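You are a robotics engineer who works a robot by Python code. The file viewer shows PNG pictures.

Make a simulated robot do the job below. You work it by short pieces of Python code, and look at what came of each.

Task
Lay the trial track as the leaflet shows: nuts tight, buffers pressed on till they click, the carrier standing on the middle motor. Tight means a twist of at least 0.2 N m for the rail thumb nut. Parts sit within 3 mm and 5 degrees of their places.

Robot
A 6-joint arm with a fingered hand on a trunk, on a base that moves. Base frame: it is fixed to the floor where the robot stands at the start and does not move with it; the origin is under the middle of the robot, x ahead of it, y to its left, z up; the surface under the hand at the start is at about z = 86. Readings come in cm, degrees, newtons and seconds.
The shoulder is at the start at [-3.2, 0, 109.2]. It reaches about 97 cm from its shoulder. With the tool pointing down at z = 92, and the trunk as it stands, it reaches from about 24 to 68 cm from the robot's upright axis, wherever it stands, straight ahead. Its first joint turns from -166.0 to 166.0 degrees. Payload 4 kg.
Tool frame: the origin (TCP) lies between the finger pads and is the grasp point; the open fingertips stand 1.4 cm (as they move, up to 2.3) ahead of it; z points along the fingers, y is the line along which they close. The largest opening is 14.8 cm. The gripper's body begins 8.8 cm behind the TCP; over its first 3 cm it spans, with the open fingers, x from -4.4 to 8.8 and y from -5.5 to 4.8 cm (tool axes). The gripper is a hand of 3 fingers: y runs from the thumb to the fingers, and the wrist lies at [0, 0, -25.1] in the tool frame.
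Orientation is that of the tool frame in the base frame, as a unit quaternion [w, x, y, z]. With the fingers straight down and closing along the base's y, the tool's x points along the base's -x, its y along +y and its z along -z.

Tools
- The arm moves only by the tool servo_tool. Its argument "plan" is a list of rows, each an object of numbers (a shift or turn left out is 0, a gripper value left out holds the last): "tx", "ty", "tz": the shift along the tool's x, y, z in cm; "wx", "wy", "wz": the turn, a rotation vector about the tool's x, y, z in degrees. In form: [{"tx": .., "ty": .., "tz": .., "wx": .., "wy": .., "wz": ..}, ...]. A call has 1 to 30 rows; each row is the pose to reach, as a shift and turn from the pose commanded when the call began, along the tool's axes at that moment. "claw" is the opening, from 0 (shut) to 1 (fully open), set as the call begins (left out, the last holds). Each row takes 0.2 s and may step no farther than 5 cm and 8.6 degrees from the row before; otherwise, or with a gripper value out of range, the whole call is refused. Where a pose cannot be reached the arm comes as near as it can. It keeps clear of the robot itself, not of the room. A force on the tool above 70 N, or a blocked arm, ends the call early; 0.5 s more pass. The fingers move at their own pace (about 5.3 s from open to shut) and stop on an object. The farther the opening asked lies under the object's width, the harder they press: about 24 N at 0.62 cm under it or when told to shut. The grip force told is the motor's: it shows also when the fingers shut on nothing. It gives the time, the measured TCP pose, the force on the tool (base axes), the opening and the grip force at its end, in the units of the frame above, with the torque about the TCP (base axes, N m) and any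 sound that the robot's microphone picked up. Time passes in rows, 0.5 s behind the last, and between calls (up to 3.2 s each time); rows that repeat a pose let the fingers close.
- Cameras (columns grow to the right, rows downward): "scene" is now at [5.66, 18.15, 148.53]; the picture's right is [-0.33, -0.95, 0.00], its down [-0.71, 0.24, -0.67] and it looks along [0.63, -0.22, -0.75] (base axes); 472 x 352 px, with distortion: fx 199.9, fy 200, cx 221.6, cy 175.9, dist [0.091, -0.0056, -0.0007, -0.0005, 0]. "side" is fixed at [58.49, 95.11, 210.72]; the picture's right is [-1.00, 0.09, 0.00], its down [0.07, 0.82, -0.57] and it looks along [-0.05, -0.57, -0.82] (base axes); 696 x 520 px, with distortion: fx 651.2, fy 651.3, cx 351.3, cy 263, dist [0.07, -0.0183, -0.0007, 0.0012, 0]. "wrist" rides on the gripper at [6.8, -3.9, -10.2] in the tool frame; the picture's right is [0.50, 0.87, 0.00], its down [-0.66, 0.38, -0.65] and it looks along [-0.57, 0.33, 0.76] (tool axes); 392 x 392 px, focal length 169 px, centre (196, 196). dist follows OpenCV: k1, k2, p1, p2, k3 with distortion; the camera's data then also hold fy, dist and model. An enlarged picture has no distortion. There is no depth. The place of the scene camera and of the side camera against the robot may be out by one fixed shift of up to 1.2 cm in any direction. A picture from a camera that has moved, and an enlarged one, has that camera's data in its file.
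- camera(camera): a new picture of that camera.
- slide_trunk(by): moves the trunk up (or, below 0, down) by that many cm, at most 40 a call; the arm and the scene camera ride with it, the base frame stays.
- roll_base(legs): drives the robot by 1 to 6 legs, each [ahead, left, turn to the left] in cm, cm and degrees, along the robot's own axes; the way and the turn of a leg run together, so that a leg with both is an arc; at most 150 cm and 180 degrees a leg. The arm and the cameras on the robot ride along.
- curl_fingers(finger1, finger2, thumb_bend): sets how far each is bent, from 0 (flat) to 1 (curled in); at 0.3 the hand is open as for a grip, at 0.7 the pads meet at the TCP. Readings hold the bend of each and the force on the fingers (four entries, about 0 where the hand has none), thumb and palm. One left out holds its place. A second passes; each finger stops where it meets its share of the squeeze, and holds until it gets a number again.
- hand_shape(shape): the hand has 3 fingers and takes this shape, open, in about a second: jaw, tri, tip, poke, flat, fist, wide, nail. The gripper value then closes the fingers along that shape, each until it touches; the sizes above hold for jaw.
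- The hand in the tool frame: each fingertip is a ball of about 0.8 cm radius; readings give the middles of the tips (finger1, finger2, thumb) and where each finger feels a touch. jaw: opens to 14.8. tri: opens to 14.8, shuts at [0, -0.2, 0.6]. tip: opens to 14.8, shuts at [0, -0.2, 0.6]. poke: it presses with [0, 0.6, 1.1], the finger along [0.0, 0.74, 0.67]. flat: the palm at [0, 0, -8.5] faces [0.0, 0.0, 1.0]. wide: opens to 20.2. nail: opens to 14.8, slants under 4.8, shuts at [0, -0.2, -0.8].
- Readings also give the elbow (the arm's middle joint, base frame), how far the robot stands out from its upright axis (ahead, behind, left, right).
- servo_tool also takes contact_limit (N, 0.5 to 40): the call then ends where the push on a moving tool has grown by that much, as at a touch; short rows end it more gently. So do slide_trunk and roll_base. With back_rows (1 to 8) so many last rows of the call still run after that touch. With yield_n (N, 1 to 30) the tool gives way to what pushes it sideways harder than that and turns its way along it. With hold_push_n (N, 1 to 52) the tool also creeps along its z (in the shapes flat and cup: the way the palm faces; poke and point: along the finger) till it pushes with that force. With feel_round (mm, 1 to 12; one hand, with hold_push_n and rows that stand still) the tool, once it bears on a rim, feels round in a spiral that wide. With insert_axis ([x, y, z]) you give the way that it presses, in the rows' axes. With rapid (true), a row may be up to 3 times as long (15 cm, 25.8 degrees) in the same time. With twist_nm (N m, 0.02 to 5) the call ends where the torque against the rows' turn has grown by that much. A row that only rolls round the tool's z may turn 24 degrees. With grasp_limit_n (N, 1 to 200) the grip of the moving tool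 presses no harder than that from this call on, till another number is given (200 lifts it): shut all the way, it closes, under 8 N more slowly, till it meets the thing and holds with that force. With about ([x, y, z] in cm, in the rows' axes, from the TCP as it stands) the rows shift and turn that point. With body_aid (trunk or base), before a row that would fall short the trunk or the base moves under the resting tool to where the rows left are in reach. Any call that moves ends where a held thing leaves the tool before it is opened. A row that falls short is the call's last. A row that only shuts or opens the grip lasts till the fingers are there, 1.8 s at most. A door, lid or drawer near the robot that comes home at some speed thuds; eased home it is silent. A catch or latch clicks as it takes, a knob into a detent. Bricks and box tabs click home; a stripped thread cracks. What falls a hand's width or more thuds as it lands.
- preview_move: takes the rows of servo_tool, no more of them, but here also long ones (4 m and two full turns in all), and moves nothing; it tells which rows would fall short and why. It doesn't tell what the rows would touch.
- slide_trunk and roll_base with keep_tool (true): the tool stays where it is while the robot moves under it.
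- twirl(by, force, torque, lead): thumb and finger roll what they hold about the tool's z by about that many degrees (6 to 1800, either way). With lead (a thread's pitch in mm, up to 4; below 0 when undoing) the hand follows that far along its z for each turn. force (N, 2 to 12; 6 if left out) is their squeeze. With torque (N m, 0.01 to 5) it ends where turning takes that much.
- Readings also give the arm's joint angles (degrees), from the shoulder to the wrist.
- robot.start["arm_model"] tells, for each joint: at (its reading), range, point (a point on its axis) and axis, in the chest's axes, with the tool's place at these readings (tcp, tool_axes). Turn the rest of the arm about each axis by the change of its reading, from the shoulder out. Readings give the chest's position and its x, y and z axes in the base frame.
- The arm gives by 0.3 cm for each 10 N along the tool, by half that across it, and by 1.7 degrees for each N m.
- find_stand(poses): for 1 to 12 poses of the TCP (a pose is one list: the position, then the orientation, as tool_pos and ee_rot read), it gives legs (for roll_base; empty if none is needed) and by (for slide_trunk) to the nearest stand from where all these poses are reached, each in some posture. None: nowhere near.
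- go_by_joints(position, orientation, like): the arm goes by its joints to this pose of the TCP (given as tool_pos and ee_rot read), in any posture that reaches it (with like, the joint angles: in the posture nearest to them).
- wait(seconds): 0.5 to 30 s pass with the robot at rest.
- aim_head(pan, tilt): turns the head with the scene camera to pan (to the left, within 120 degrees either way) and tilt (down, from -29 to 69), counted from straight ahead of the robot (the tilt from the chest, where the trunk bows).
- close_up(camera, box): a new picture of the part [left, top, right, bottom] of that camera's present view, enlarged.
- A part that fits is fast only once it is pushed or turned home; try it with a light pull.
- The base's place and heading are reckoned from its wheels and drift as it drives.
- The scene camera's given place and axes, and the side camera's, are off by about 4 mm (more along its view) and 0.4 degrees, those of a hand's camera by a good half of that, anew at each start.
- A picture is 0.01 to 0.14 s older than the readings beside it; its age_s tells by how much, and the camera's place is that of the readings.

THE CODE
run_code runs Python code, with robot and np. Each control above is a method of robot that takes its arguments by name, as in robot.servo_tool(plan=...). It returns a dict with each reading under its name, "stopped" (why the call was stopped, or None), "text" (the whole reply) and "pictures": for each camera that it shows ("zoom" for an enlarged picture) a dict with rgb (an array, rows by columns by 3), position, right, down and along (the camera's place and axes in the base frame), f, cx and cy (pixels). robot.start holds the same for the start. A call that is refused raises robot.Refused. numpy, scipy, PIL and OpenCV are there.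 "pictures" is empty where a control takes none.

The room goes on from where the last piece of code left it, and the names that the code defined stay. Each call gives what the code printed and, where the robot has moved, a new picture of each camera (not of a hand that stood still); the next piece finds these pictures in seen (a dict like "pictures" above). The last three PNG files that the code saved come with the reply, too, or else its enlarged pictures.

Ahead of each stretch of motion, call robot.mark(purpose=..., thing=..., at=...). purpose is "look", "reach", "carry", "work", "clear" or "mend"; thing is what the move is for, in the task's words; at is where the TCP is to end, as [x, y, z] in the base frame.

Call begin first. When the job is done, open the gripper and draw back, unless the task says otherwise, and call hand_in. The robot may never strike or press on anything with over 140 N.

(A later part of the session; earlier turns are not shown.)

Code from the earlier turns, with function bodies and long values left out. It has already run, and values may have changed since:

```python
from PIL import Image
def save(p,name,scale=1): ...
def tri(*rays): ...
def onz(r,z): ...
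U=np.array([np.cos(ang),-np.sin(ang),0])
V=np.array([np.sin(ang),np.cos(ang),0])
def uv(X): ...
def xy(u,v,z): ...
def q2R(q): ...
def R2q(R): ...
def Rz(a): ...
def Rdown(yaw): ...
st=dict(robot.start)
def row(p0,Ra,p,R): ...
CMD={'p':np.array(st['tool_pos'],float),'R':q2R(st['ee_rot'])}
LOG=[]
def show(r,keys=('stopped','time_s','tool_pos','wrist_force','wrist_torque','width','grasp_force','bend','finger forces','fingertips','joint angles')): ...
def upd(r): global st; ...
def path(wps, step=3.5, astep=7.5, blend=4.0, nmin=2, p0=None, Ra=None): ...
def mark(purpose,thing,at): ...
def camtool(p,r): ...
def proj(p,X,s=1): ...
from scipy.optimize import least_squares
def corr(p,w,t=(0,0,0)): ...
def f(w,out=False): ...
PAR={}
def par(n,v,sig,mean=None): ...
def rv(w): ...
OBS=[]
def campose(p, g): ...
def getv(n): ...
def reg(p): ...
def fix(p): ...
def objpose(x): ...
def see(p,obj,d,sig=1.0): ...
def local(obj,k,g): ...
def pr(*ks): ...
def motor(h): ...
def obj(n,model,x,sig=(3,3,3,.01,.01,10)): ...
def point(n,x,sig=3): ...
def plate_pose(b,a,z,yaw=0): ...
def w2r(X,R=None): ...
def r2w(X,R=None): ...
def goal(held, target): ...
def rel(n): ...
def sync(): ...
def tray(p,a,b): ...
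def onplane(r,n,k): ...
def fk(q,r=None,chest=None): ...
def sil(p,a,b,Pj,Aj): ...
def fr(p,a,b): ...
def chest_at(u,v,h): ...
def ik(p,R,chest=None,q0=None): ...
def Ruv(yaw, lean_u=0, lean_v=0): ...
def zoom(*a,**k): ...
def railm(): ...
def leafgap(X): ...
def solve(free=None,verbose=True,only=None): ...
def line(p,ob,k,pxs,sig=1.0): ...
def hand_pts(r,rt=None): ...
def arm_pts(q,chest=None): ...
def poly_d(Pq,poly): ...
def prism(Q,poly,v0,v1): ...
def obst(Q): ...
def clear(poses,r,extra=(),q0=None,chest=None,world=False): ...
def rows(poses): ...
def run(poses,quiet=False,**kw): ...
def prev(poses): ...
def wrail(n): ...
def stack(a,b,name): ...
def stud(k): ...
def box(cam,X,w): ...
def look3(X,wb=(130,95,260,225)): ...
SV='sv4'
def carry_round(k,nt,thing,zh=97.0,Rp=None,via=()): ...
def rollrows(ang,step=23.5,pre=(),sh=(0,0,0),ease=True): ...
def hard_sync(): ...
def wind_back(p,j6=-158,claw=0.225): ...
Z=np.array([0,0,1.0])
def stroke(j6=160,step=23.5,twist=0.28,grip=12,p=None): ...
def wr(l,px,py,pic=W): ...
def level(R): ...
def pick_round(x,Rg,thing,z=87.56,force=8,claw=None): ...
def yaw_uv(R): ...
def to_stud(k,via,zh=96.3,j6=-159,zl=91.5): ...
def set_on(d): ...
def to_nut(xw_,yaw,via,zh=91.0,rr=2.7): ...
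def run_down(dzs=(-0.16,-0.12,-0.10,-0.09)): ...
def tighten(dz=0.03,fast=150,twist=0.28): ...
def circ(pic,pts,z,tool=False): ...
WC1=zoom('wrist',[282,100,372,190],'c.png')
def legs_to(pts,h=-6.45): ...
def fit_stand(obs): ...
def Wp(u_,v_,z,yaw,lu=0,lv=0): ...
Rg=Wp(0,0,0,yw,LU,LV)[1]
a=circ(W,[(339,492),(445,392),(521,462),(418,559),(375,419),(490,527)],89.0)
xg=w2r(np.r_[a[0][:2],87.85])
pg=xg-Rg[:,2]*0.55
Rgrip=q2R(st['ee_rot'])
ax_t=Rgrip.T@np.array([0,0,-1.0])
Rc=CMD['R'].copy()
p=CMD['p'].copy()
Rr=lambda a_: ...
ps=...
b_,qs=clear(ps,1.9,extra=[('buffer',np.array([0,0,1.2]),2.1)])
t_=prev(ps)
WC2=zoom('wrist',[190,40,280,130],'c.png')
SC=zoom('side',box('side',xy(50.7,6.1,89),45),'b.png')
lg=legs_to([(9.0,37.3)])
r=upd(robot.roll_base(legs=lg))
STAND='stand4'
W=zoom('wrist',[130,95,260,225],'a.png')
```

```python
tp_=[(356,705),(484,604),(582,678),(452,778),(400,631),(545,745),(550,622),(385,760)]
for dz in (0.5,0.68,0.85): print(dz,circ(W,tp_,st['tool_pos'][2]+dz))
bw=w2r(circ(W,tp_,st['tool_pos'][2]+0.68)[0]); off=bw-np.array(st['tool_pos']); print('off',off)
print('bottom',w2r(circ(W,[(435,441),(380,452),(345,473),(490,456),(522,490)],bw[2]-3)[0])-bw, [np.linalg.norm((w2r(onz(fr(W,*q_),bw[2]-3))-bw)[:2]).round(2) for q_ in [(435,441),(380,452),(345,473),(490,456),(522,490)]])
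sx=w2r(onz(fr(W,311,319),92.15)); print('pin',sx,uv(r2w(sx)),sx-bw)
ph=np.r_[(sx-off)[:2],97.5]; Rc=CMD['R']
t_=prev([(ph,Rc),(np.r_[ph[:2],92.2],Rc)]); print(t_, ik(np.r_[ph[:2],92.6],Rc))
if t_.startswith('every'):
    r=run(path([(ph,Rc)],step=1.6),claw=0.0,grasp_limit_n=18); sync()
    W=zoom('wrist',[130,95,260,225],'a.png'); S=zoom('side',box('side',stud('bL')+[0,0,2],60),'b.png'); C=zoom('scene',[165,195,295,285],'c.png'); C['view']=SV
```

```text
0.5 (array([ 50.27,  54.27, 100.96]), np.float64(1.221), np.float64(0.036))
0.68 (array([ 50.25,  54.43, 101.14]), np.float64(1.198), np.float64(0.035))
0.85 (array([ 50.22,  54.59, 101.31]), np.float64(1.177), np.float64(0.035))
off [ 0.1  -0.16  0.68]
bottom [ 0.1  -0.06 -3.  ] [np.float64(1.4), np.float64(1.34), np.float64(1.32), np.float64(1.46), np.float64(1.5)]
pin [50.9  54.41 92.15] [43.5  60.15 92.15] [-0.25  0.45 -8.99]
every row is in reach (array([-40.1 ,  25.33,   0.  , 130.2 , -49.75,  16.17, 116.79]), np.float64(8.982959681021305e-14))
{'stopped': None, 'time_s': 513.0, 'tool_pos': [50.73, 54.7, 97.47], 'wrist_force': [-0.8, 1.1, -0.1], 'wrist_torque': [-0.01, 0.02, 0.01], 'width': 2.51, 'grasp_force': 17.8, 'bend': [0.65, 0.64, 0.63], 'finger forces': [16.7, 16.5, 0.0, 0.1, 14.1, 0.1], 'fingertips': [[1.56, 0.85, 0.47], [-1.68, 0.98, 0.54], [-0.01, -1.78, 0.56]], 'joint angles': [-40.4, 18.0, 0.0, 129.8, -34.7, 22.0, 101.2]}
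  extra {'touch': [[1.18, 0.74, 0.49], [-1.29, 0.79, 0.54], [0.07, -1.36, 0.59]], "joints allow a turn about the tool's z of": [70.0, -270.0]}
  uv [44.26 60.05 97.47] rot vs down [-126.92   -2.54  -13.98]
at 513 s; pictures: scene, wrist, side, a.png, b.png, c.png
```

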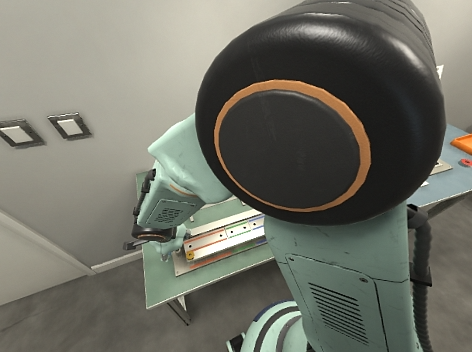

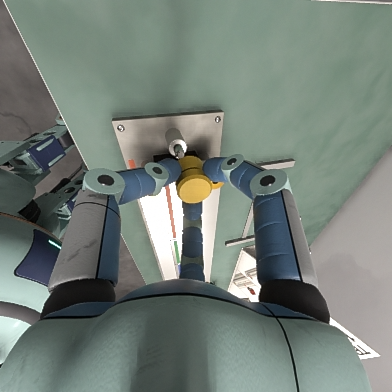

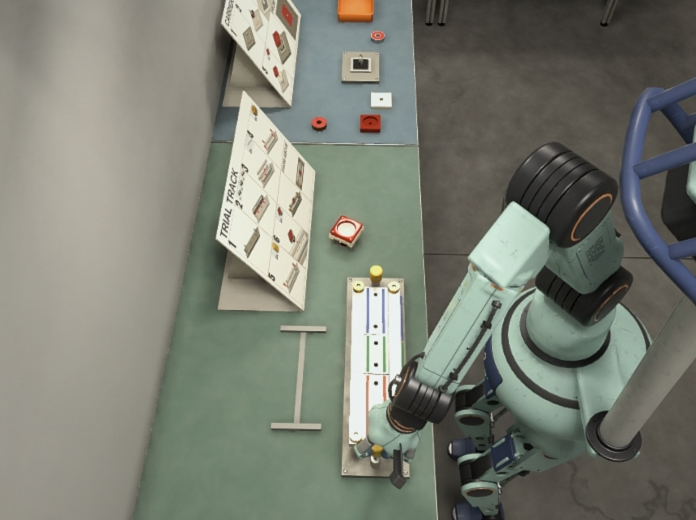

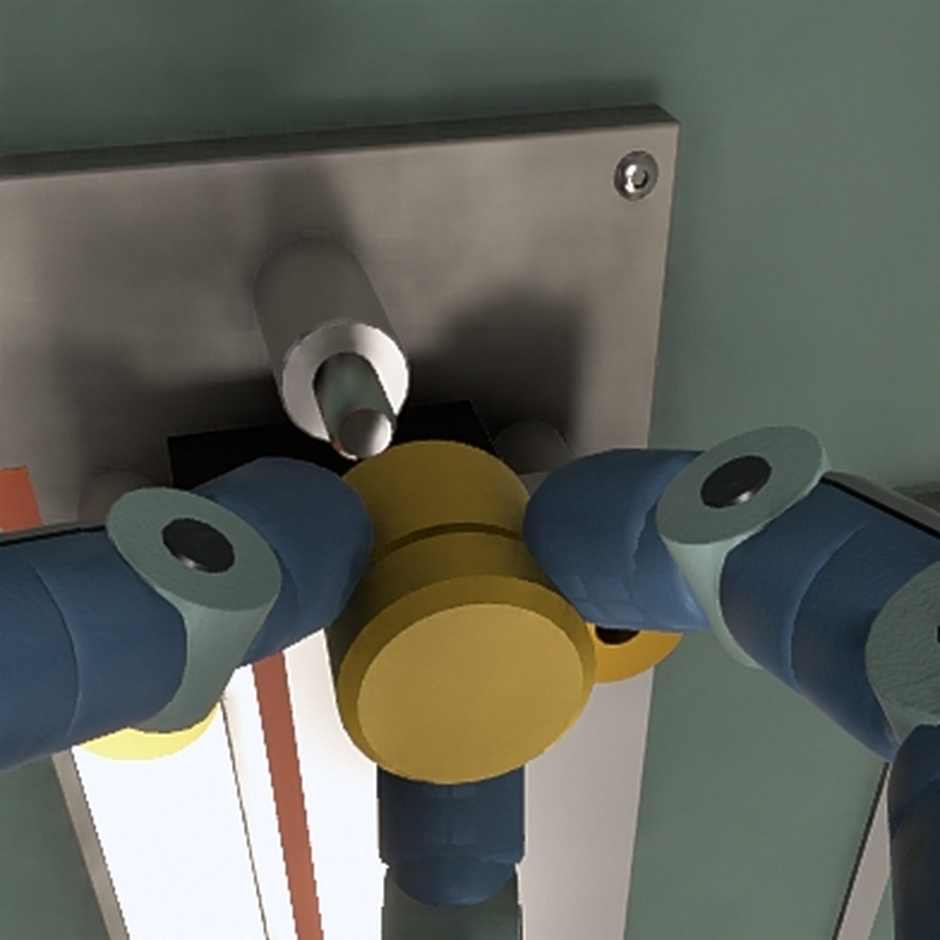

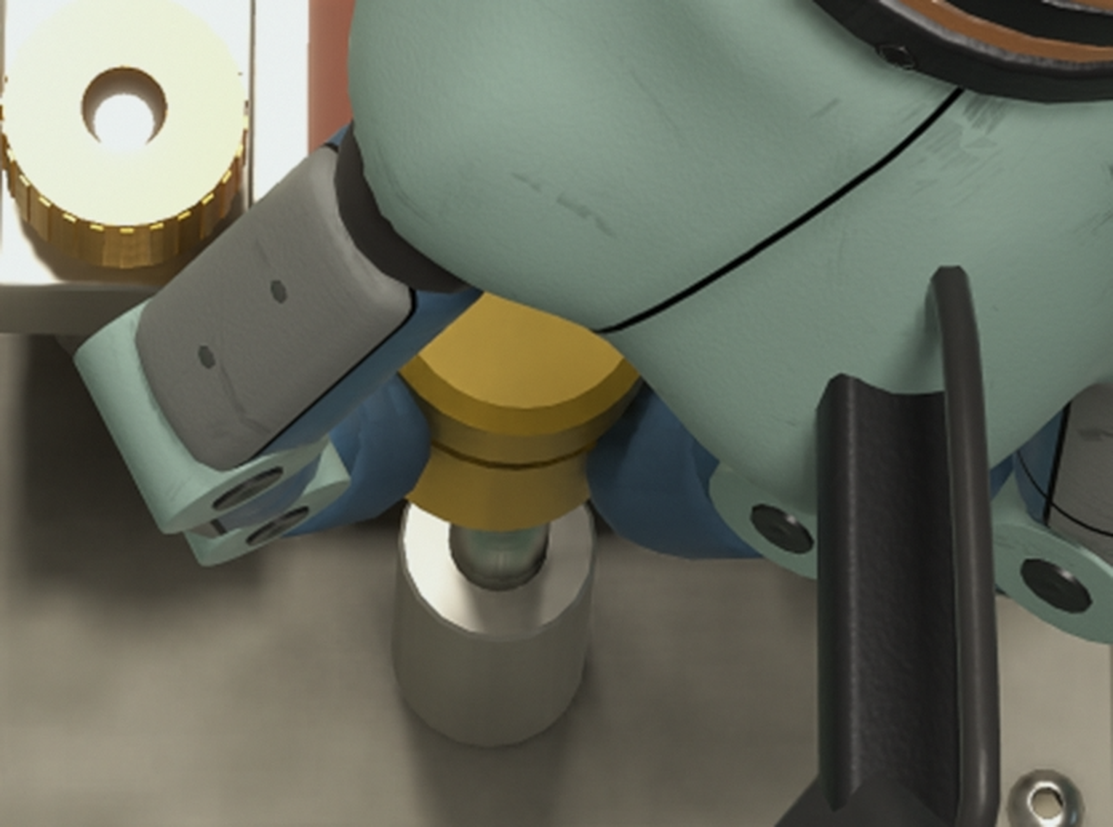

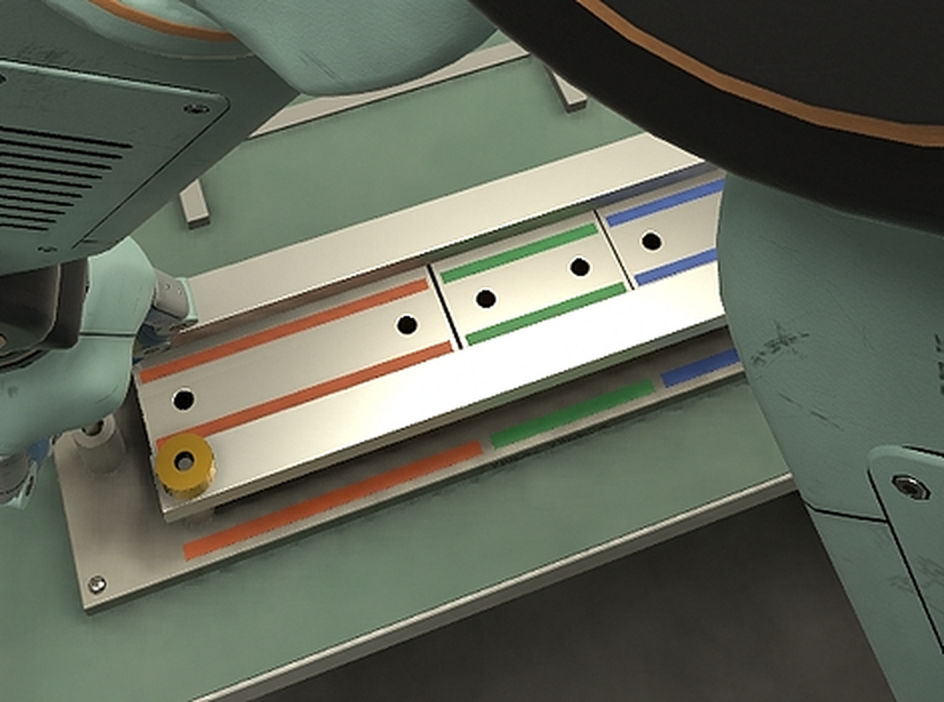

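```python
tp_=[(358,706),(486,603),(583,677),(452,778),(402,630),(546,744),(551,621),(386,760)]
bp_=[(437,440),(381,451),(346,473),(491,454),(524,490)]
zt=st['tool_pos'][2]+0.68
def circr(pic,pts,z,r0):
    P=np.array([onz(fr(pic,a,b),z)[:2] for a,b in pts]); c0=circ(pic,pts,z)[0][:2]
    s=least_squares(lambda q:np.linalg.norm(P-q,axis=1)-r0,c0); return np.r_[s.x,z],round(np.abs(s.fun).max(),3)
tw=circ(W,tp_,zt); bw_=circr(W,bp_,zt-3,1.4); pw=onz(fr(W,365.5,433),92.15)
print('wrist top',uv(tw[0]),tw[1:],'bottom',uv(bw_[0]),bw_[1],'pin',uv(pw))
ts=circr(S,[(420,355),(465,396),(520,409),(575,397),(622,358)],zt,1.2); bs=circr(S,[(407,498),(450,522),(500,531),(550,523),(586,503)],zt-3,1.4)
sh_=circr(S,[(405,540),(440,613),(497,634),(560,612),(593,545)],90.4,0.96)
print('side top',uv(ts[0]),ts[1],'bottom',uv(bs[0]),bs[1],'post',uv(sh_[0]),sh_[1],uv(stud('bL')))
```

```text
wrist top [43.44 60.27 98.15] (np.float64(1.198), np.float64(0.029)) bottom [43.56 60.26 95.15] 0.007 pin [43.4  60.23 92.15]
side top [43.43 60.77 98.15] 0.016 bottom [43.55 60.75 95.15] 0.004 post [43.39 60.64 90.4 ] 0.016 [43.4  60.71 92.13]
at 513 s; pictures: none, as the robot has not moved
```

```python
bb=w2r(bw_[0]); dR=rv(V*2.3); Rc=dR@CMD['R']; p=bb+dR@(CMD['p']-bb)-0.16*U-0.04*V
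mark('work','buffer',np.r_[p[:2],92.6])
ps=path([(np.r_[p[:2],95.9],Rc),(np.r_[p[:2],94.9],Rc)],step=1.2,blend=0.5)[:-1]+[(np.r_[p[:2],z],Rc) for z in np.arange(94.8,92.15,-0.18)]
r=run(ps,contact_limit=9,claw=0.0,grasp_limit_n=22)
W=zoom('wrist',[130,95,260,225],'a.png'); S=zoom('side',box('side',stud('bL')+[0,0,2],60),'b.png')
```

```text
{'stopped': "stopped in row 19: the force on the tool changed by as much as was asked; the commanded pose now lies on the row's line, as far along as the tool got", 'time_s': 517.7, 'tool_pos': [50.62, 54.62, 92.63], 'wrist_force': [0.4, -0.3, 3.1], 'wrist_torque': [-0.02, 0.0, 0.0], 'width': 2.58, 'grasp_force': 22.1, 'bend': [0.65, 0.64, 0.63], 'finger forces': [22.4, 21.2, 0.0, 0.0, 18.0, 0.1], 'fingertips': [[1.56, 0.85, 0.47], [-1.68, 0.98, 0.54], [-0.04, -1.7, 0.43]], 'joint angles': [-39.2, 24.9, 0.0, 129.4, -39.3, 16.8, 105.7]}
  extra {'touch': [[1.24, 0.82, 0.46], [-1.18, 0.92, 0.47], [0.12, -1.3, 0.54]], "joints allow a turn about the tool's z of": [70.0, -280.0], 'heard': 'snap', 'stopped in row 19': "the force on the tool changed by as much as was asked; the commanded pose now lies on the row's line, as far along as the tool got"}
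  uv [44.16 59.96 92.63] rot vs down [-127.01   -2.13  -11.96]
at 518 s; pictures: scene, wrist, side, a.png, b.png
```

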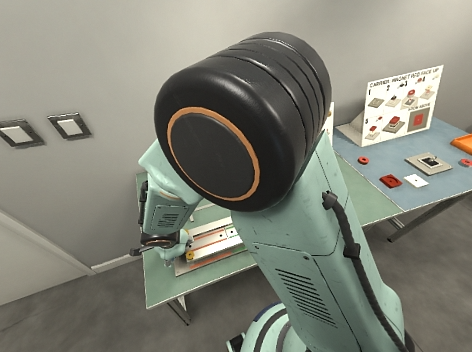

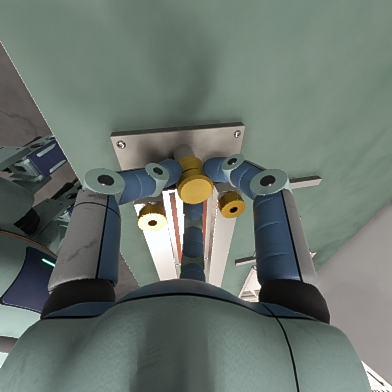

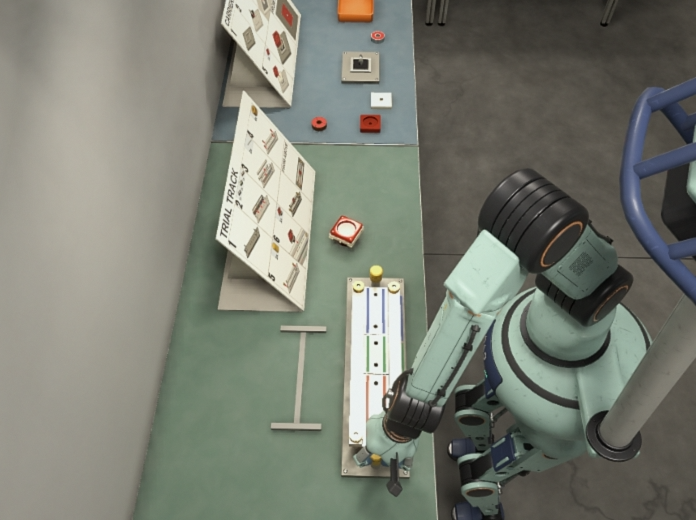

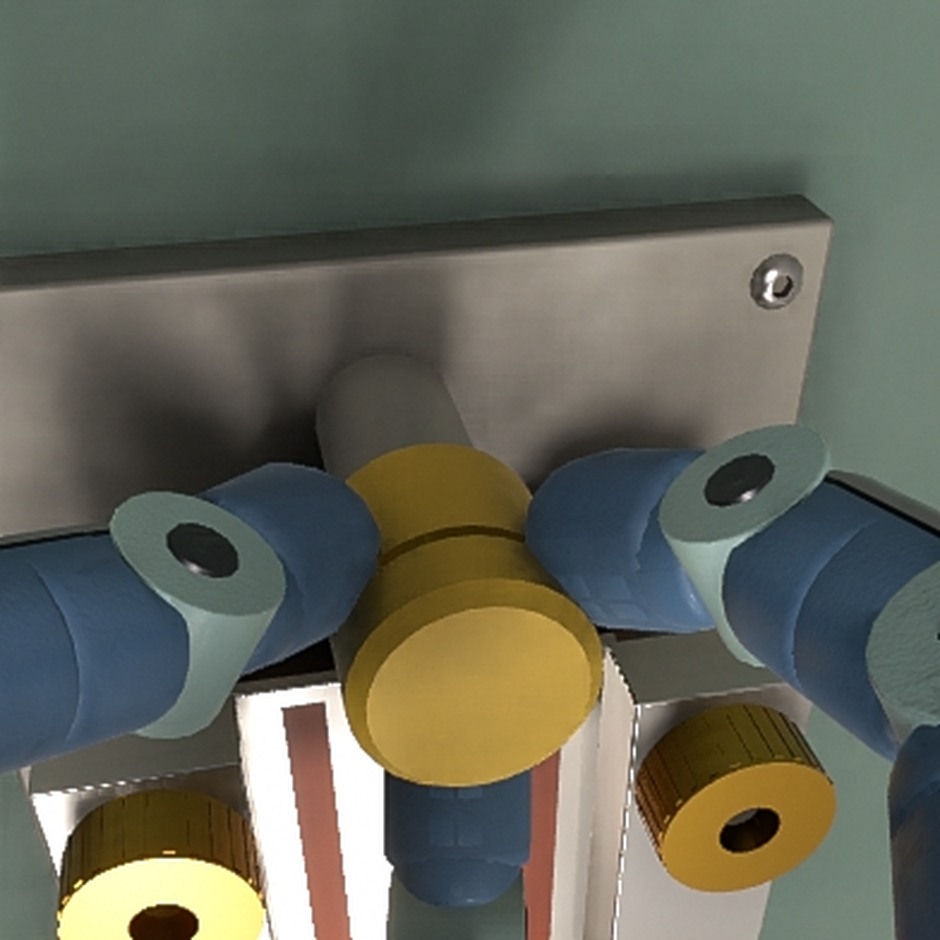

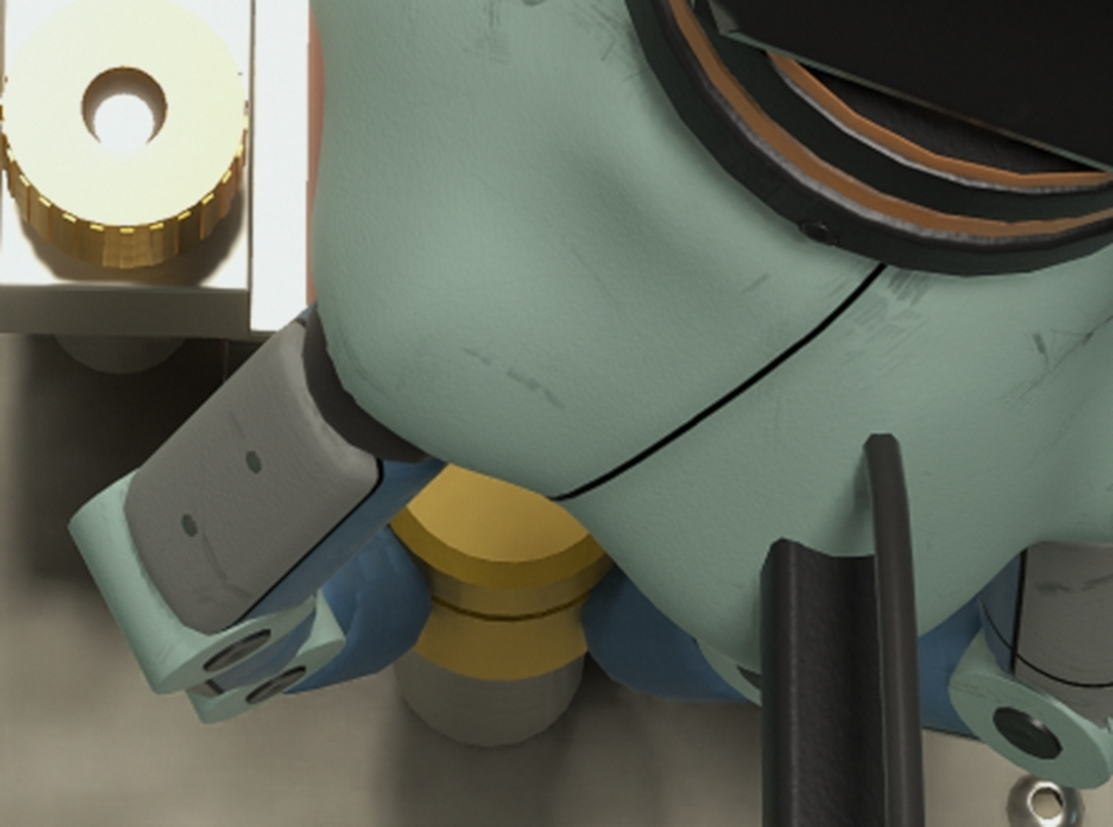

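```python
p=CMD['p'].copy(); Rc=CMD['R']
r=run([(p+[0,0,dz],Rc) for dz in (0.15,0.3)])
S2=zoom('side',box('side',stud('bL')+[0,0,2],60),'b.png')
T3=lambda *rs:(lambda t:t[0] if isinstance(t,tuple) else t)(tri(*rs))
scr={'A':((260,470),(472,209),(626,620)),'B':((776,223),(797,454),(198,436)),'C':((783,587),(548,867),(433,102)),'D':((329,775),(235,700),(857,283))}
SP={k:T3(fr(WC1,*a_),fr(WC2,*b_),fr(SC,*c_)) for k,(a_,b_,c_) in scr.items()}
for k,(a_,b_,c_) in scr.items(): print(k,uv(SP[k]),[uv(onz(fr(P_,*q_),90.3))[:2] for P_,q_ in ((WC1,a_),(WC2,b_),(SC,c_))])
cc=np.mean(list(SP.values()),0); e1=(SP['B']-SP['A']+SP['C']-SP['D']); e2=(SP['A']-SP['D']+SP['B']-SP['C'])
print(uv(cc),np.linalg.norm(e1)/2,np.linalg.norm(e2)/2,np.degrees(np.arctan2(e1@V,e1@U)),np.degrees(np.arctan2(e2@V,e2@U)))
e1[2]=0;e1/=np.linalg.norm(e1);e2=np.cross(Z,e1)
loc=lambda X:np.array([(X-cc)@e1,(X-cc)@e2,X[2]-86])
for nme,a_,c_ in (('lip B outer bottom',(704,57),(102,597)),('lip B inner bottom',(582,120),(205,641)),('lip A inner bottom',(194,320),(552,795)),('tab bottom',(398,209),(358,716)),('tab bottom2',(361,230),(393,729)),('black plate B',(526,159),(257,655)),('black plate A',(250,300),(505,764))):
    print(nme,loc(T3(fr(WC1,*a_),fr(SC,*c_))))
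for nme,q_,off_ in (('cream top',(400,635),2.95),('cream bottom',(400,695),3.0),('red top',(400,578),2.7),('red bottom',(400,630),2.8),('lip bottom',(150,620),3.0)):
    print(nme,loc(onplane(fr(SC,*q_),e2,cc@e2+off_)))
print('foot',[np.round(loc(onz(fr(SC,*q_),86)),2) for q_ in ((320,715),(360,765),(430,798),(520,812))],[np.round(loc(onz(fr(WC1,*q_),86)),2) for q_ in ((183,318),(240,252),(320,205),(420,189))])
```

```text
{'stopped': None, 'time_s': 518.3, 'tool_pos': [50.74, 54.65, 92.82], 'wrist_force': [1.2, 0.8, -5.1], 'wrist_torque': [0.03, 0.0, -0.04], 'width': 2.54, 'grasp_force': 21.4, 'bend': [0.65, 0.64, 0.63], 'finger forces': [21.5, 20.5, 0.0, 0.1, 17.8, 0.0], 'fingertips': [[1.56, 0.85, 0.47], [-1.68, 0.98, 0.54], [-0.04, -1.7, 0.43]], 'joint angles': [-39.2, 24.8, 0.0, 129.4, -38.8, 16.9, 105.2]}
  extra {'touch': [[1.23, 0.71, 0.42], [-1.25, 0.89, 0.57], [0.03, -1.24, 0.45]], "joints allow a turn about the tool's z of": [70.0, -280.0]}
  uv [44.28 60.   92.82] rot vs down [-127.01   -2.13  -11.96]
A [49.59  9.4  90.3 ] [array([49.72,  9.43]), array([49.55,  9.43]), array([49.49,  9.32])]
B [53.77  7.29 90.34] [array([53.9 ,  7.29]), array([53.76,  7.3 ]), array([53.68,  7.2 ])]
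C [51.66  3.07 90.3 ] [array([51.77,  3.11]), array([51.64,  3.09]), array([51.55,  3.  ])]
D [47.47  5.15 90.21] [array([47.61,  5.27]), array([47.43,  5.22]), array([47.35,  5.15])]
[50.62  6.23 90.29] 4.678610520752052 4.734173313623193 -26.5575425044796 63.437647846658905
lip B outer bottom [2.62 3.68 3.13]
lip B inner bottom [1.21 4.15 3.83]
lip A inner bottom [-0.28 -0.07 -2.74]
tab bottom [-1.41  5.79  6.24]
tab bottom2 [-2.51  7.07  8.24]
black plate B [0.59 4.21 4.08]
black plate A [  3.36  -5.74 -11.23]
cream top [-0.3   2.95  3.56]
cream bottom [-0.31  3.    2.66]
red top [-0.17  2.7   4.09]
red bottom [-0.21  2.8   3.41]
lip bottom [2.47 3.   2.14]
foot [array([1.25, 1.85, 0.  ]), array([0.6, 2.2, 0. ]), array([-0.2 ,  2.23,  0.  ]), array([-1.06,  1.97,  0.  ])] [array([-1.25,  1.87,  0.  ]), array([-0.5 ,  2.34,  0.  ]), array([0.41, 2.39, 0.  ]), array([1.44, 1.93, 0.  ])]
at 518 s; pictures: scene, wrist, side, b.png
```

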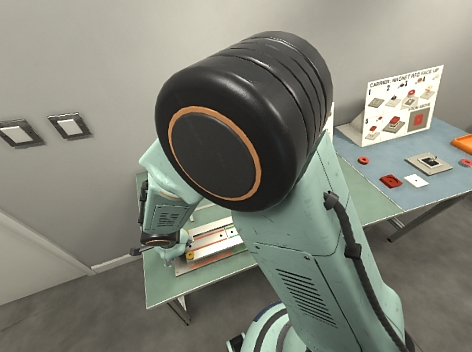

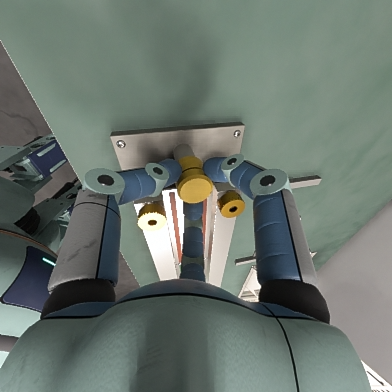

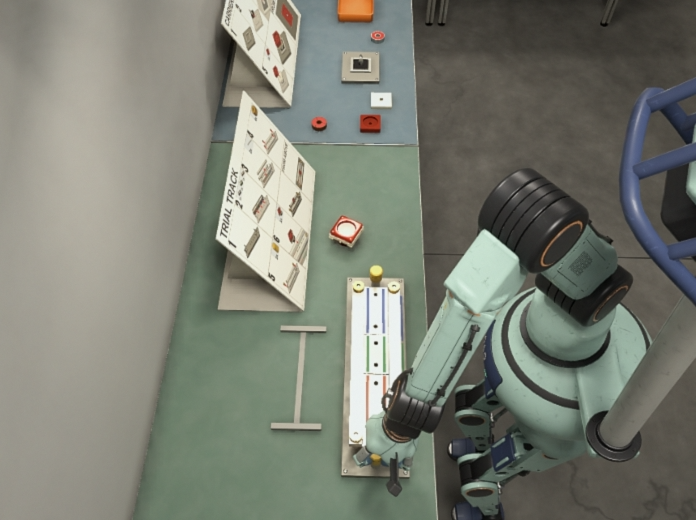

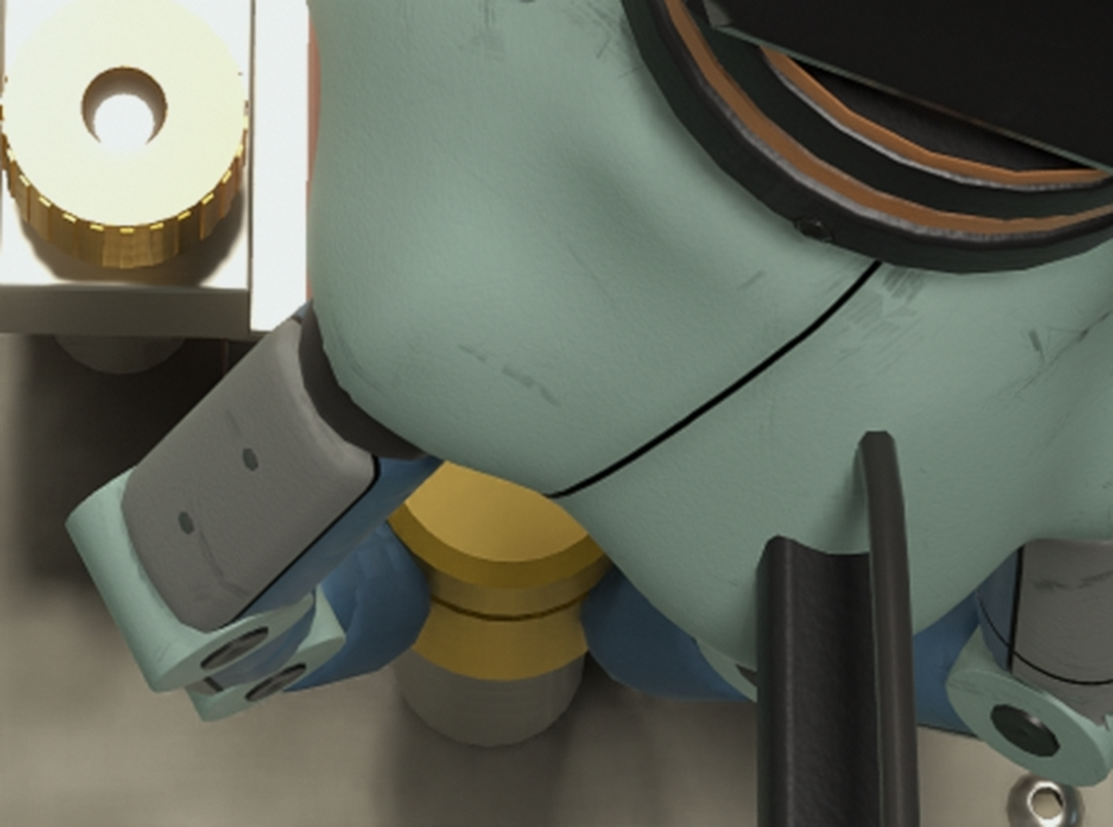

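```python
PAR[STAND][0]=getv(STAND)+np.r_[(0.45*V)[:2],0]
cands=[];seen_=set()
for p_ in [o[0] for o in OBS]+[v_ for v_ in globals().values() if isinstance(v_,dict) and 'rgb' in v_ and 'cam' in v_]:
    if id(p_) in seen_: continue
    seen_.add(id(p_))
    try:
        q_=fix(p_); d_=np.array(q_['position'])-cc; X_=cc-3*e2-[0,0,1.9]; px=proj(q_,X_,1); h_,w_=p_['rgb'].shape[:2]
        if d_@e2<-3 and 0<px[0]<w_ and 0<px[1]<h_ and -d_@np.array(q_['along'])>0: cands.append((p_['f']/np.linalg.norm(d_),(d_@e2+3)/np.linalg.norm(d_),p_,px))
    except Exception as e: pass
for l in LOG:
    for cam_,p_ in l.get('pictures',{}).items():
        if cam_!='wrist': continue
        d_=np.array(p_['position'])-cc; X_=cc-3*e2-[0,0,1.9]; px=proj(p_,X_,1); h_,w_=p_['rgb'].shape[:2]
        if d_@e2<-3 and 0<px[0]<w_ and 0<px[1]<h_ and -d_@np.array(p_['along'])>0: cands.append((p_['f']/np.linalg.norm(d_),(d_@e2+3)/np.linalg.norm(d_),p_,px))
cands.sort(key=lambda c_:c_[0]*c_[1]); print([(round(c_[0],1),round(c_[1],2)) for c_ in cands])
for nme,c_ in zip('ab',cands):
    w_=int(c_[0]*6); x_,y_=c_[3].astype(int)
    Image.fromarray(np.asarray(c_[2]['rgb'],np.uint8)).crop((x_-w_,y_-w_,x_+w_,y_+w_)).resize((800,800),Image.LANCZOS).save(nme+'.png')
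```

```text
[(np.float64(35.1), np.float64(-0.56)), (np.float64(16.5), np.float64(-0.56)), (np.float64(10.8), np.float64(-0.69)), (np.float64(13.3), np.float64(-0.46)), (np.float64(7.8), np.float64(-0.78)), (np.float64(17.4), np.float64(-0.28)), (np.float64(10.2), np.float64(-0.09)), (np.float64(2.7), np.float64(-0.09))]
at 518 s; pictures: a.png, b.png
```

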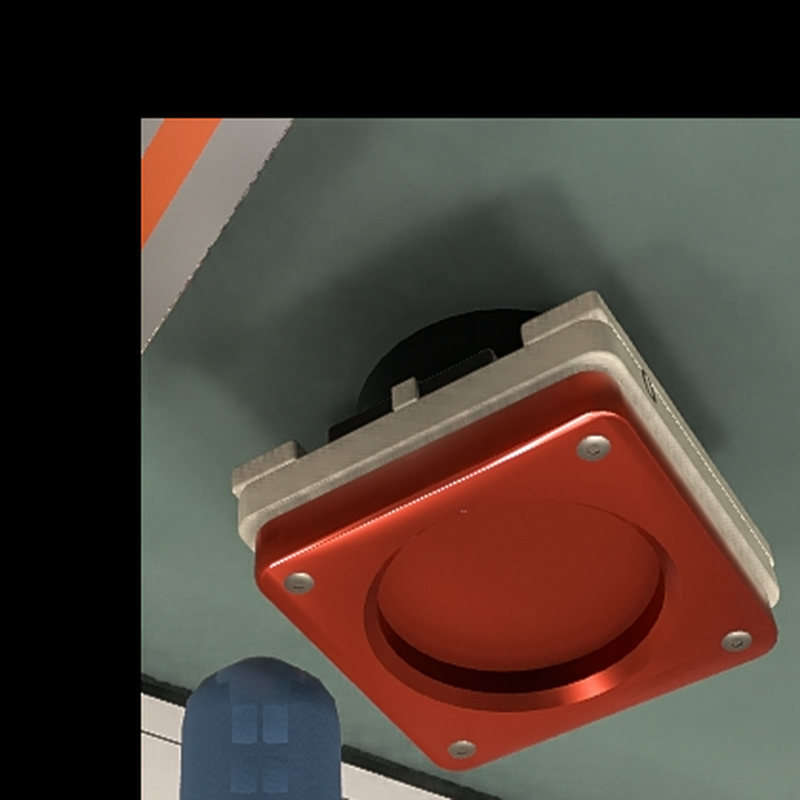

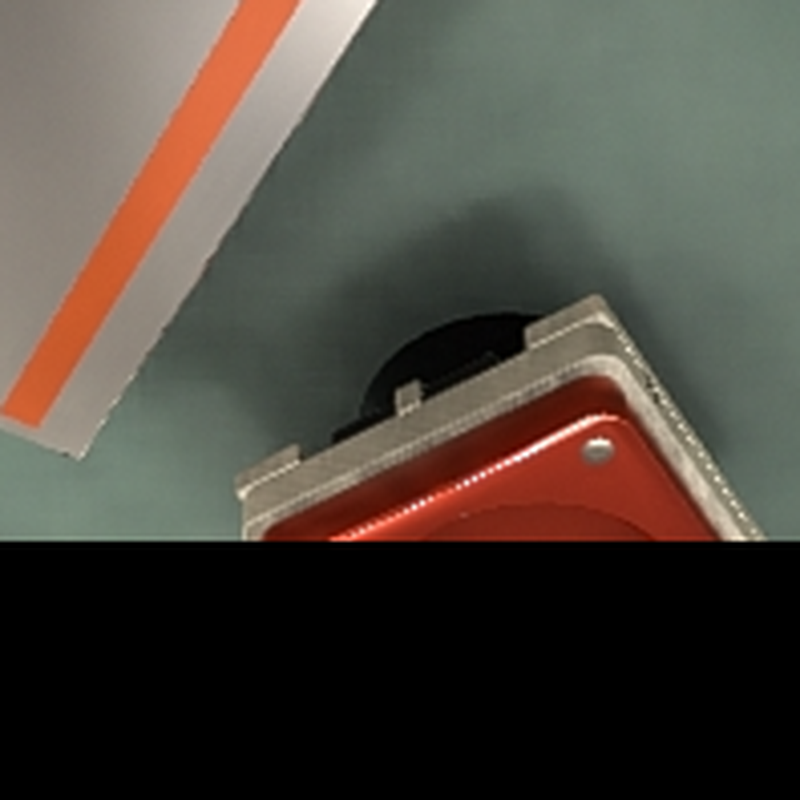

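```python
p=CMD['p'].copy(); Rc=CMD['R'].copy()
pc,Rg=w2r(np.r_[(cc+0.5*e2)[:2],89.6],Ruv(153.4)); ph=pc+[0,0,4.0]
p0=p+[0,0,-0.15]
ps=[(p+[0,0,-0.12],Rc),(p+[0,0,-0.2],Rc),(p0,Rc)]+path([(p+[0,0,5.5],Rc),Wp(48.5,15,98,160),(ph,Rg)],step=3.6,astep=8.0,blend=3.5,p0=p0,Ra=Rc)
b_,qs=clear(ps+[(pc,Rg)],5.5); print(len(ps),b_,qs[-1]); t_=prev(ps+[(pc,Rg)]); print(t_)
if t_.startswith('every') and min(v[0] for v in b_.values())>1.5:
    mark('reach','carrier',pc)
    r=run(ps,claw=0.635); sync()
    W=zoom('wrist',[120,80,270,230],'a.png'); S=zoom('side',[320,190,430,490],'b.png'); C=zoom('scene',[165,170,325,290],'c.png'); C['view']=SV
```

```text
23 {'leaf': (4.76, 'cam', 23), 'prop': (5.16, 'cam', 23), 'foot': (5.35, 'finger', 23), 'wall': (27.92, 'cam', 22), 'leaf2': (42.03, 'knuckle', 23)} [35.58 41.25  0.   99.79  4.29 35.56 77.27]
every row is in reach
{'stopped': None, 'time_s': 523.4, 'tool_pos': [51.3, -0.02, 93.57], 'wrist_force': [0.0, -0.3, -1.1], 'wrist_torque': [0.01, 0.01, 0.0], 'width': 9.28, 'grasp_force': 0.1, 'bend': [0.45, 0.45, 0.45], 'finger forces': [0.0, 0.0, 0.1, 0.0, 0.0, 0.1], 'fingertips': [[4.76, 2.64, 0.59], [-4.72, 2.7, 0.63], [-0.01, -5.5, 0.61]], 'joint angles': [35.8, 36.9, 0.0, 99.7, 3.7, 40.0, 77.8]}
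  extra {"joints allow a turn about the tool's z of": [90.0, -250.0]}
  uv [50.98  5.74 93.57] rot vs down [145.92  -0.08   0.14]
at 523 s; pictures: scene, wrist, side, a.png, b.png, c.png
```

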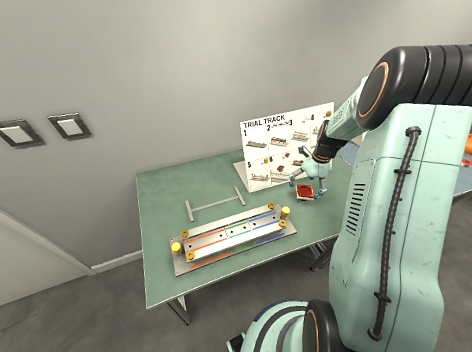

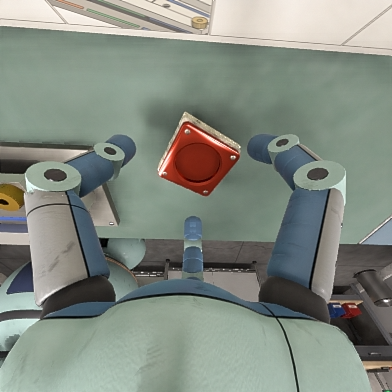

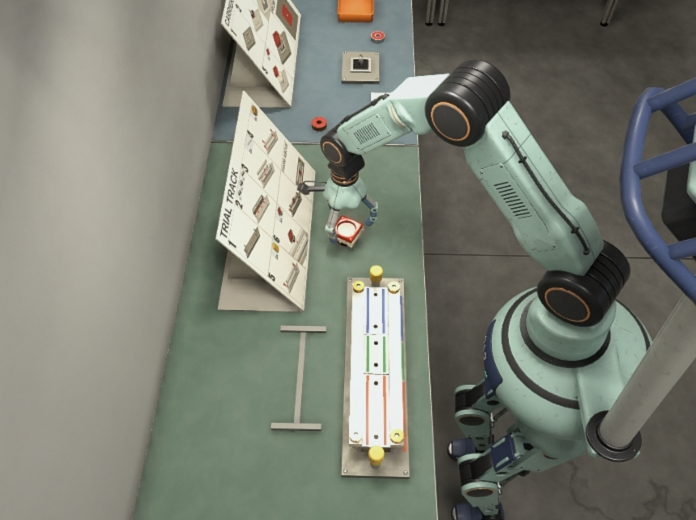

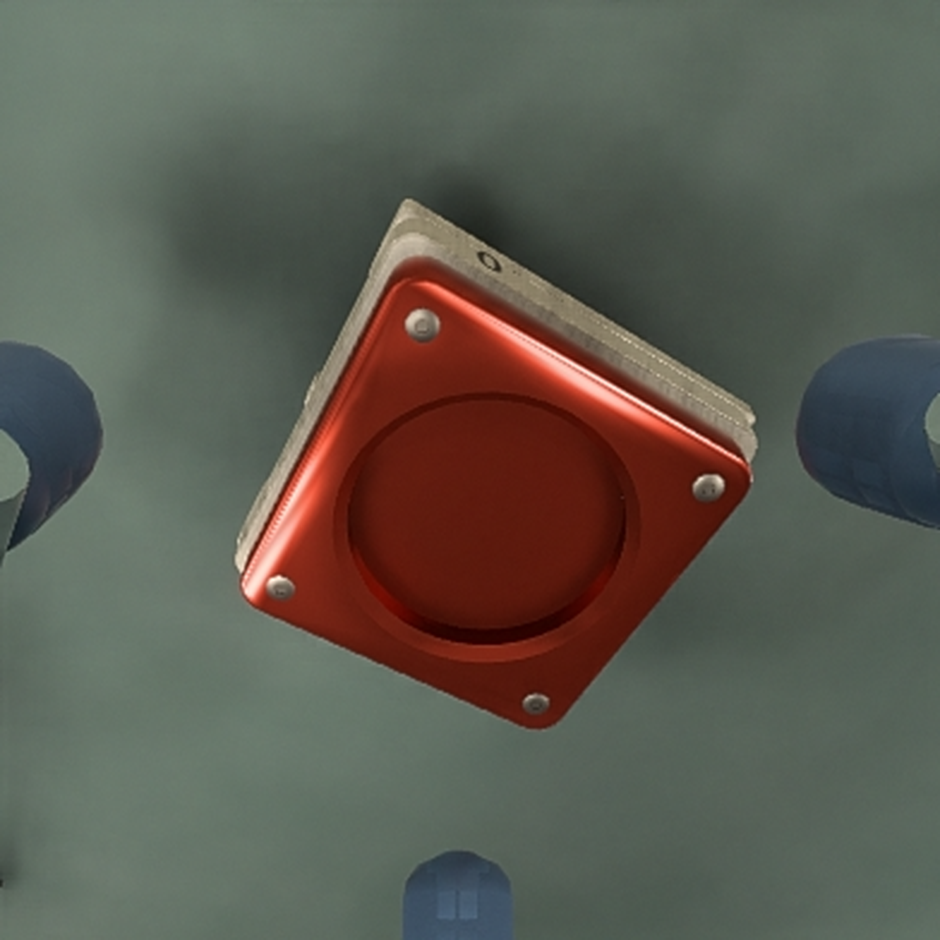

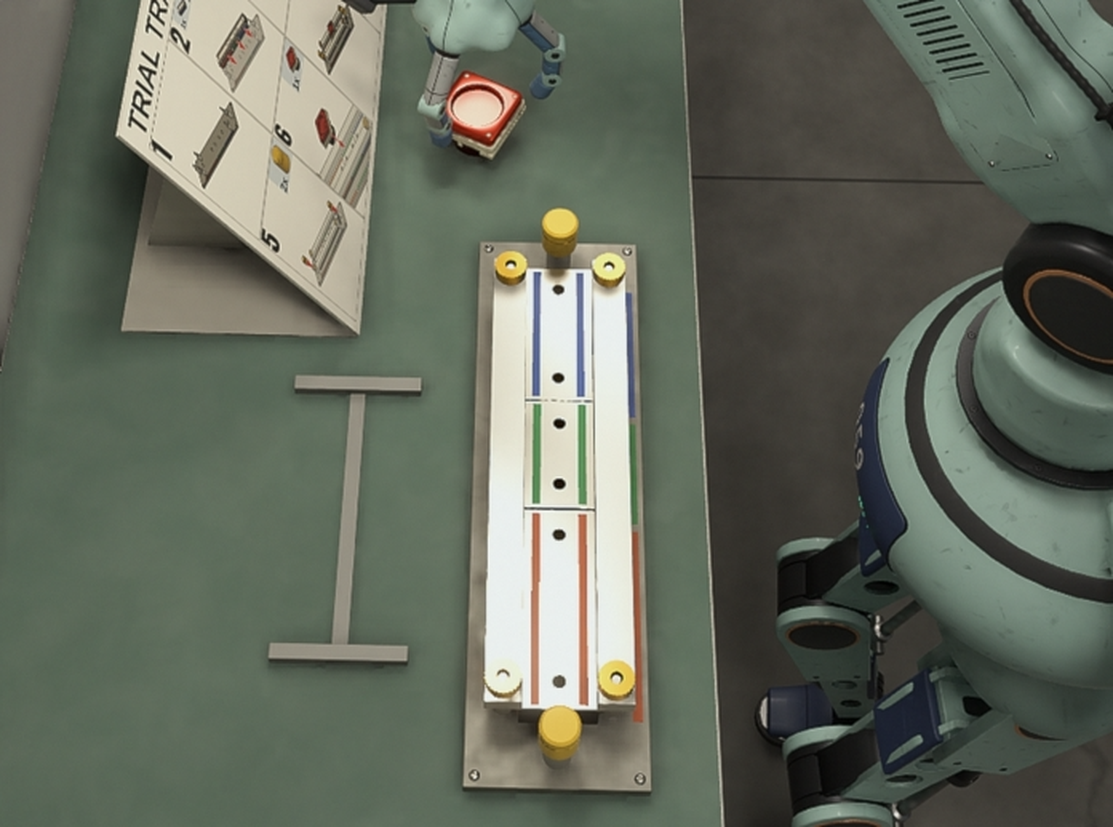

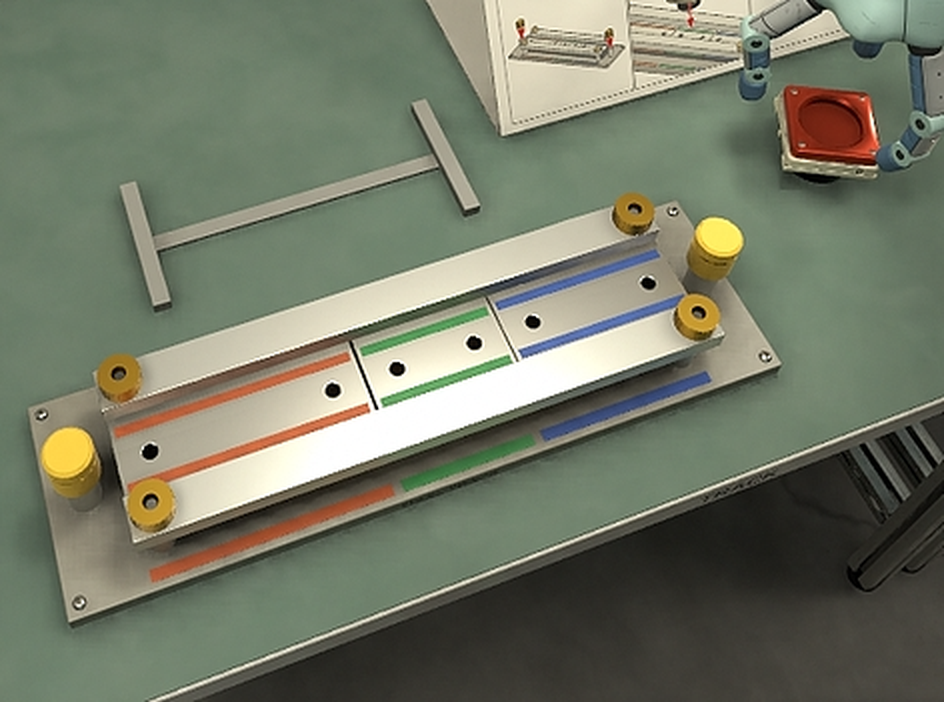

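```python
import cv2
fit_stand([(C,stud(k_)+[0,0,.45],px) for k_,px in (('sfL',(117.5,372)),('snL',(150.5,500.5)),('sfR',(634,208)),('snR',(698.5,312)))])
Hh=cv2.findHomography(np.float32([(522,234),(521,301),(782,161),(780,229),(493,276),(808,187)]),np.float32([(16.58,3.84),(16.58,-3.84),(-16.58,3.84),(-16.58,-3.84),(20.2,0),(-20.2,0)]))[0]
print('leaflet: carrier, holes',cv2.perspectiveTransform(np.float32([[(664.5,229),(613,242.5),(715,214)]]),Hh))
gh=[onz(fr(C,*q_),90.15) for q_ in ((397,369),(474,343),(333,390),(533,322))]; gc=(gh[0]+gh[1])/2; print('green centre',uv(gc),[uv(g_) for g_ in gh])
def carrier_pose(pic,px,z=None):
    def at(z_): return np.array([onz(fr(pic,*q_),z_) for q_ in px])
    side=lambda P:np.mean(np.linalg.norm(P-np.roll(P,1,0),axis=1))
    if z is None: z=least_squares(lambda q:side(at(q[0]))-4.7,[st['tool_pos'][2]]).x[0]
    P=at(z); a_=P[1]-P[0]+P[2]-P[3]; b_=P[0]-P[3]+P[1]-P[2]
    return P.mean(0),(np.degrees(np.arctan2(a_@V,a_@U))+np.degrees(np.arctan2(b_@V,b_@U))-90)/2,side(P)
px=[(280,589),(422,326),(710,489),(537,705)]
c_,ya,sd_=carrier_pose(W,px,90.3); print(uv(c_),ya,sd_,uv(carrier_pose(W,px)[0]))
E2=np.cos(np.radians(ya+90))*U+np.sin(np.radians(ya+90))*V
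pc,Rg=w2r(np.r_[(c_+0.45*E2)[:2],89.62],Ruv(180+ya))
mark('reach','carrier',pc)
r=run(path([(pc+[0,0,2.2],Rg),(pc,Rg)],step=1.0,blend=0.6),contact_limit=4,claw=0.6)
if not r['stopped']: r=run([(CMD['p'],CMD['R'])]*3,claw=0.0,grasp_limit_n=10)
W=zoom('wrist',[110,95,280,265],'a.png'); S=zoom('side',box('side',cc,70),'b.png'); C=zoom('scene',box('scene',w2r(cc),45),'c.png'); C['view']=SV
```

```text
[-0.52  0.99  0.95] [ 1.1  0.6 -0.2 -0.5  0.1  0.6 -0.9 -0.3]
leaflet: carrier, holes [[[-1.64 -0.16]
  [ 4.95 -0.05]
  [-8.12 -0.07]]]
green centre [43.34 38.97 90.15] [array([43.33, 41.47, 90.15]), array([43.35, 36.47, 90.15]), array([43.34, 45.5 , 90.15]), array([43.44, 32.5 , 90.15])]
[50.63  6.25 90.3 ] -26.858828825245567 4.713857924954101 [50.65  6.25 90.34]
{'stopped': None, 'time_s': 525.5, 'tool_pos': [51.29, -0.07, 89.57], 'wrist_force': [0.4, -0.5, 0.4], 'wrist_torque': [0.04, -0.01, 0.0], 'width': 8.81, 'grasp_force': 0.0, 'bend': [0.46, 0.46, 0.46], 'finger forces': [0.0, 0.0, 0.0, 0.0, 0.1, 0.0], 'fingertips': [[4.46, 2.68, 0.51], [-4.46, 2.59, 0.68], [0.01, -5.22, 0.62]], 'joint angles': [35.7, 41.3, 0.0, 99.5, 4.1, 35.7, 77.4]}
  extra {"joints allow a turn about the tool's z of": [90.0, -250.0]}
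  uv [50.97  5.69 89.57] rot vs down [146.03  -0.22   0.07]
{'stopped': None, 'time_s': 527.9, 'tool_pos': [51.28, -0.08, 89.54], 'wrist_force': [-0.3, -0.8, 0.1], 'wrist_torque': [0.01, -0.01, 0.01], 'width': 5.86, 'grasp_force': 10.1, 'bend': [0.52, 0.51, 0.57], 'finger forces': [7.9, 7.8, 0.0, 0.0, 6.5, 0.1], 'fingertips': [[3.5, 2.0, 0.49], [-3.75, 2.18, 0.6], [0.0, -3.18, 0.46]], 'joint angles': [35.7, 41.3, 0.0, 99.6, 4.0, 35.6, 77.5]}
  extra {'mean force': [-0.07, -0.03, -0.13], 'touch': [[2.99, 2.06, 0.45], [-3.21, 2.12, 0.69], [0.02, -2.54, 0.52]], "joints allow a turn about the tool's z of": [90.0, -250.0]}
  uv [50.96  5.68 89.54] rot vs down [146.03  -0.22   0.07]
at 528 s; pictures: scene, wrist, side, a.png, b.png, c.png
```

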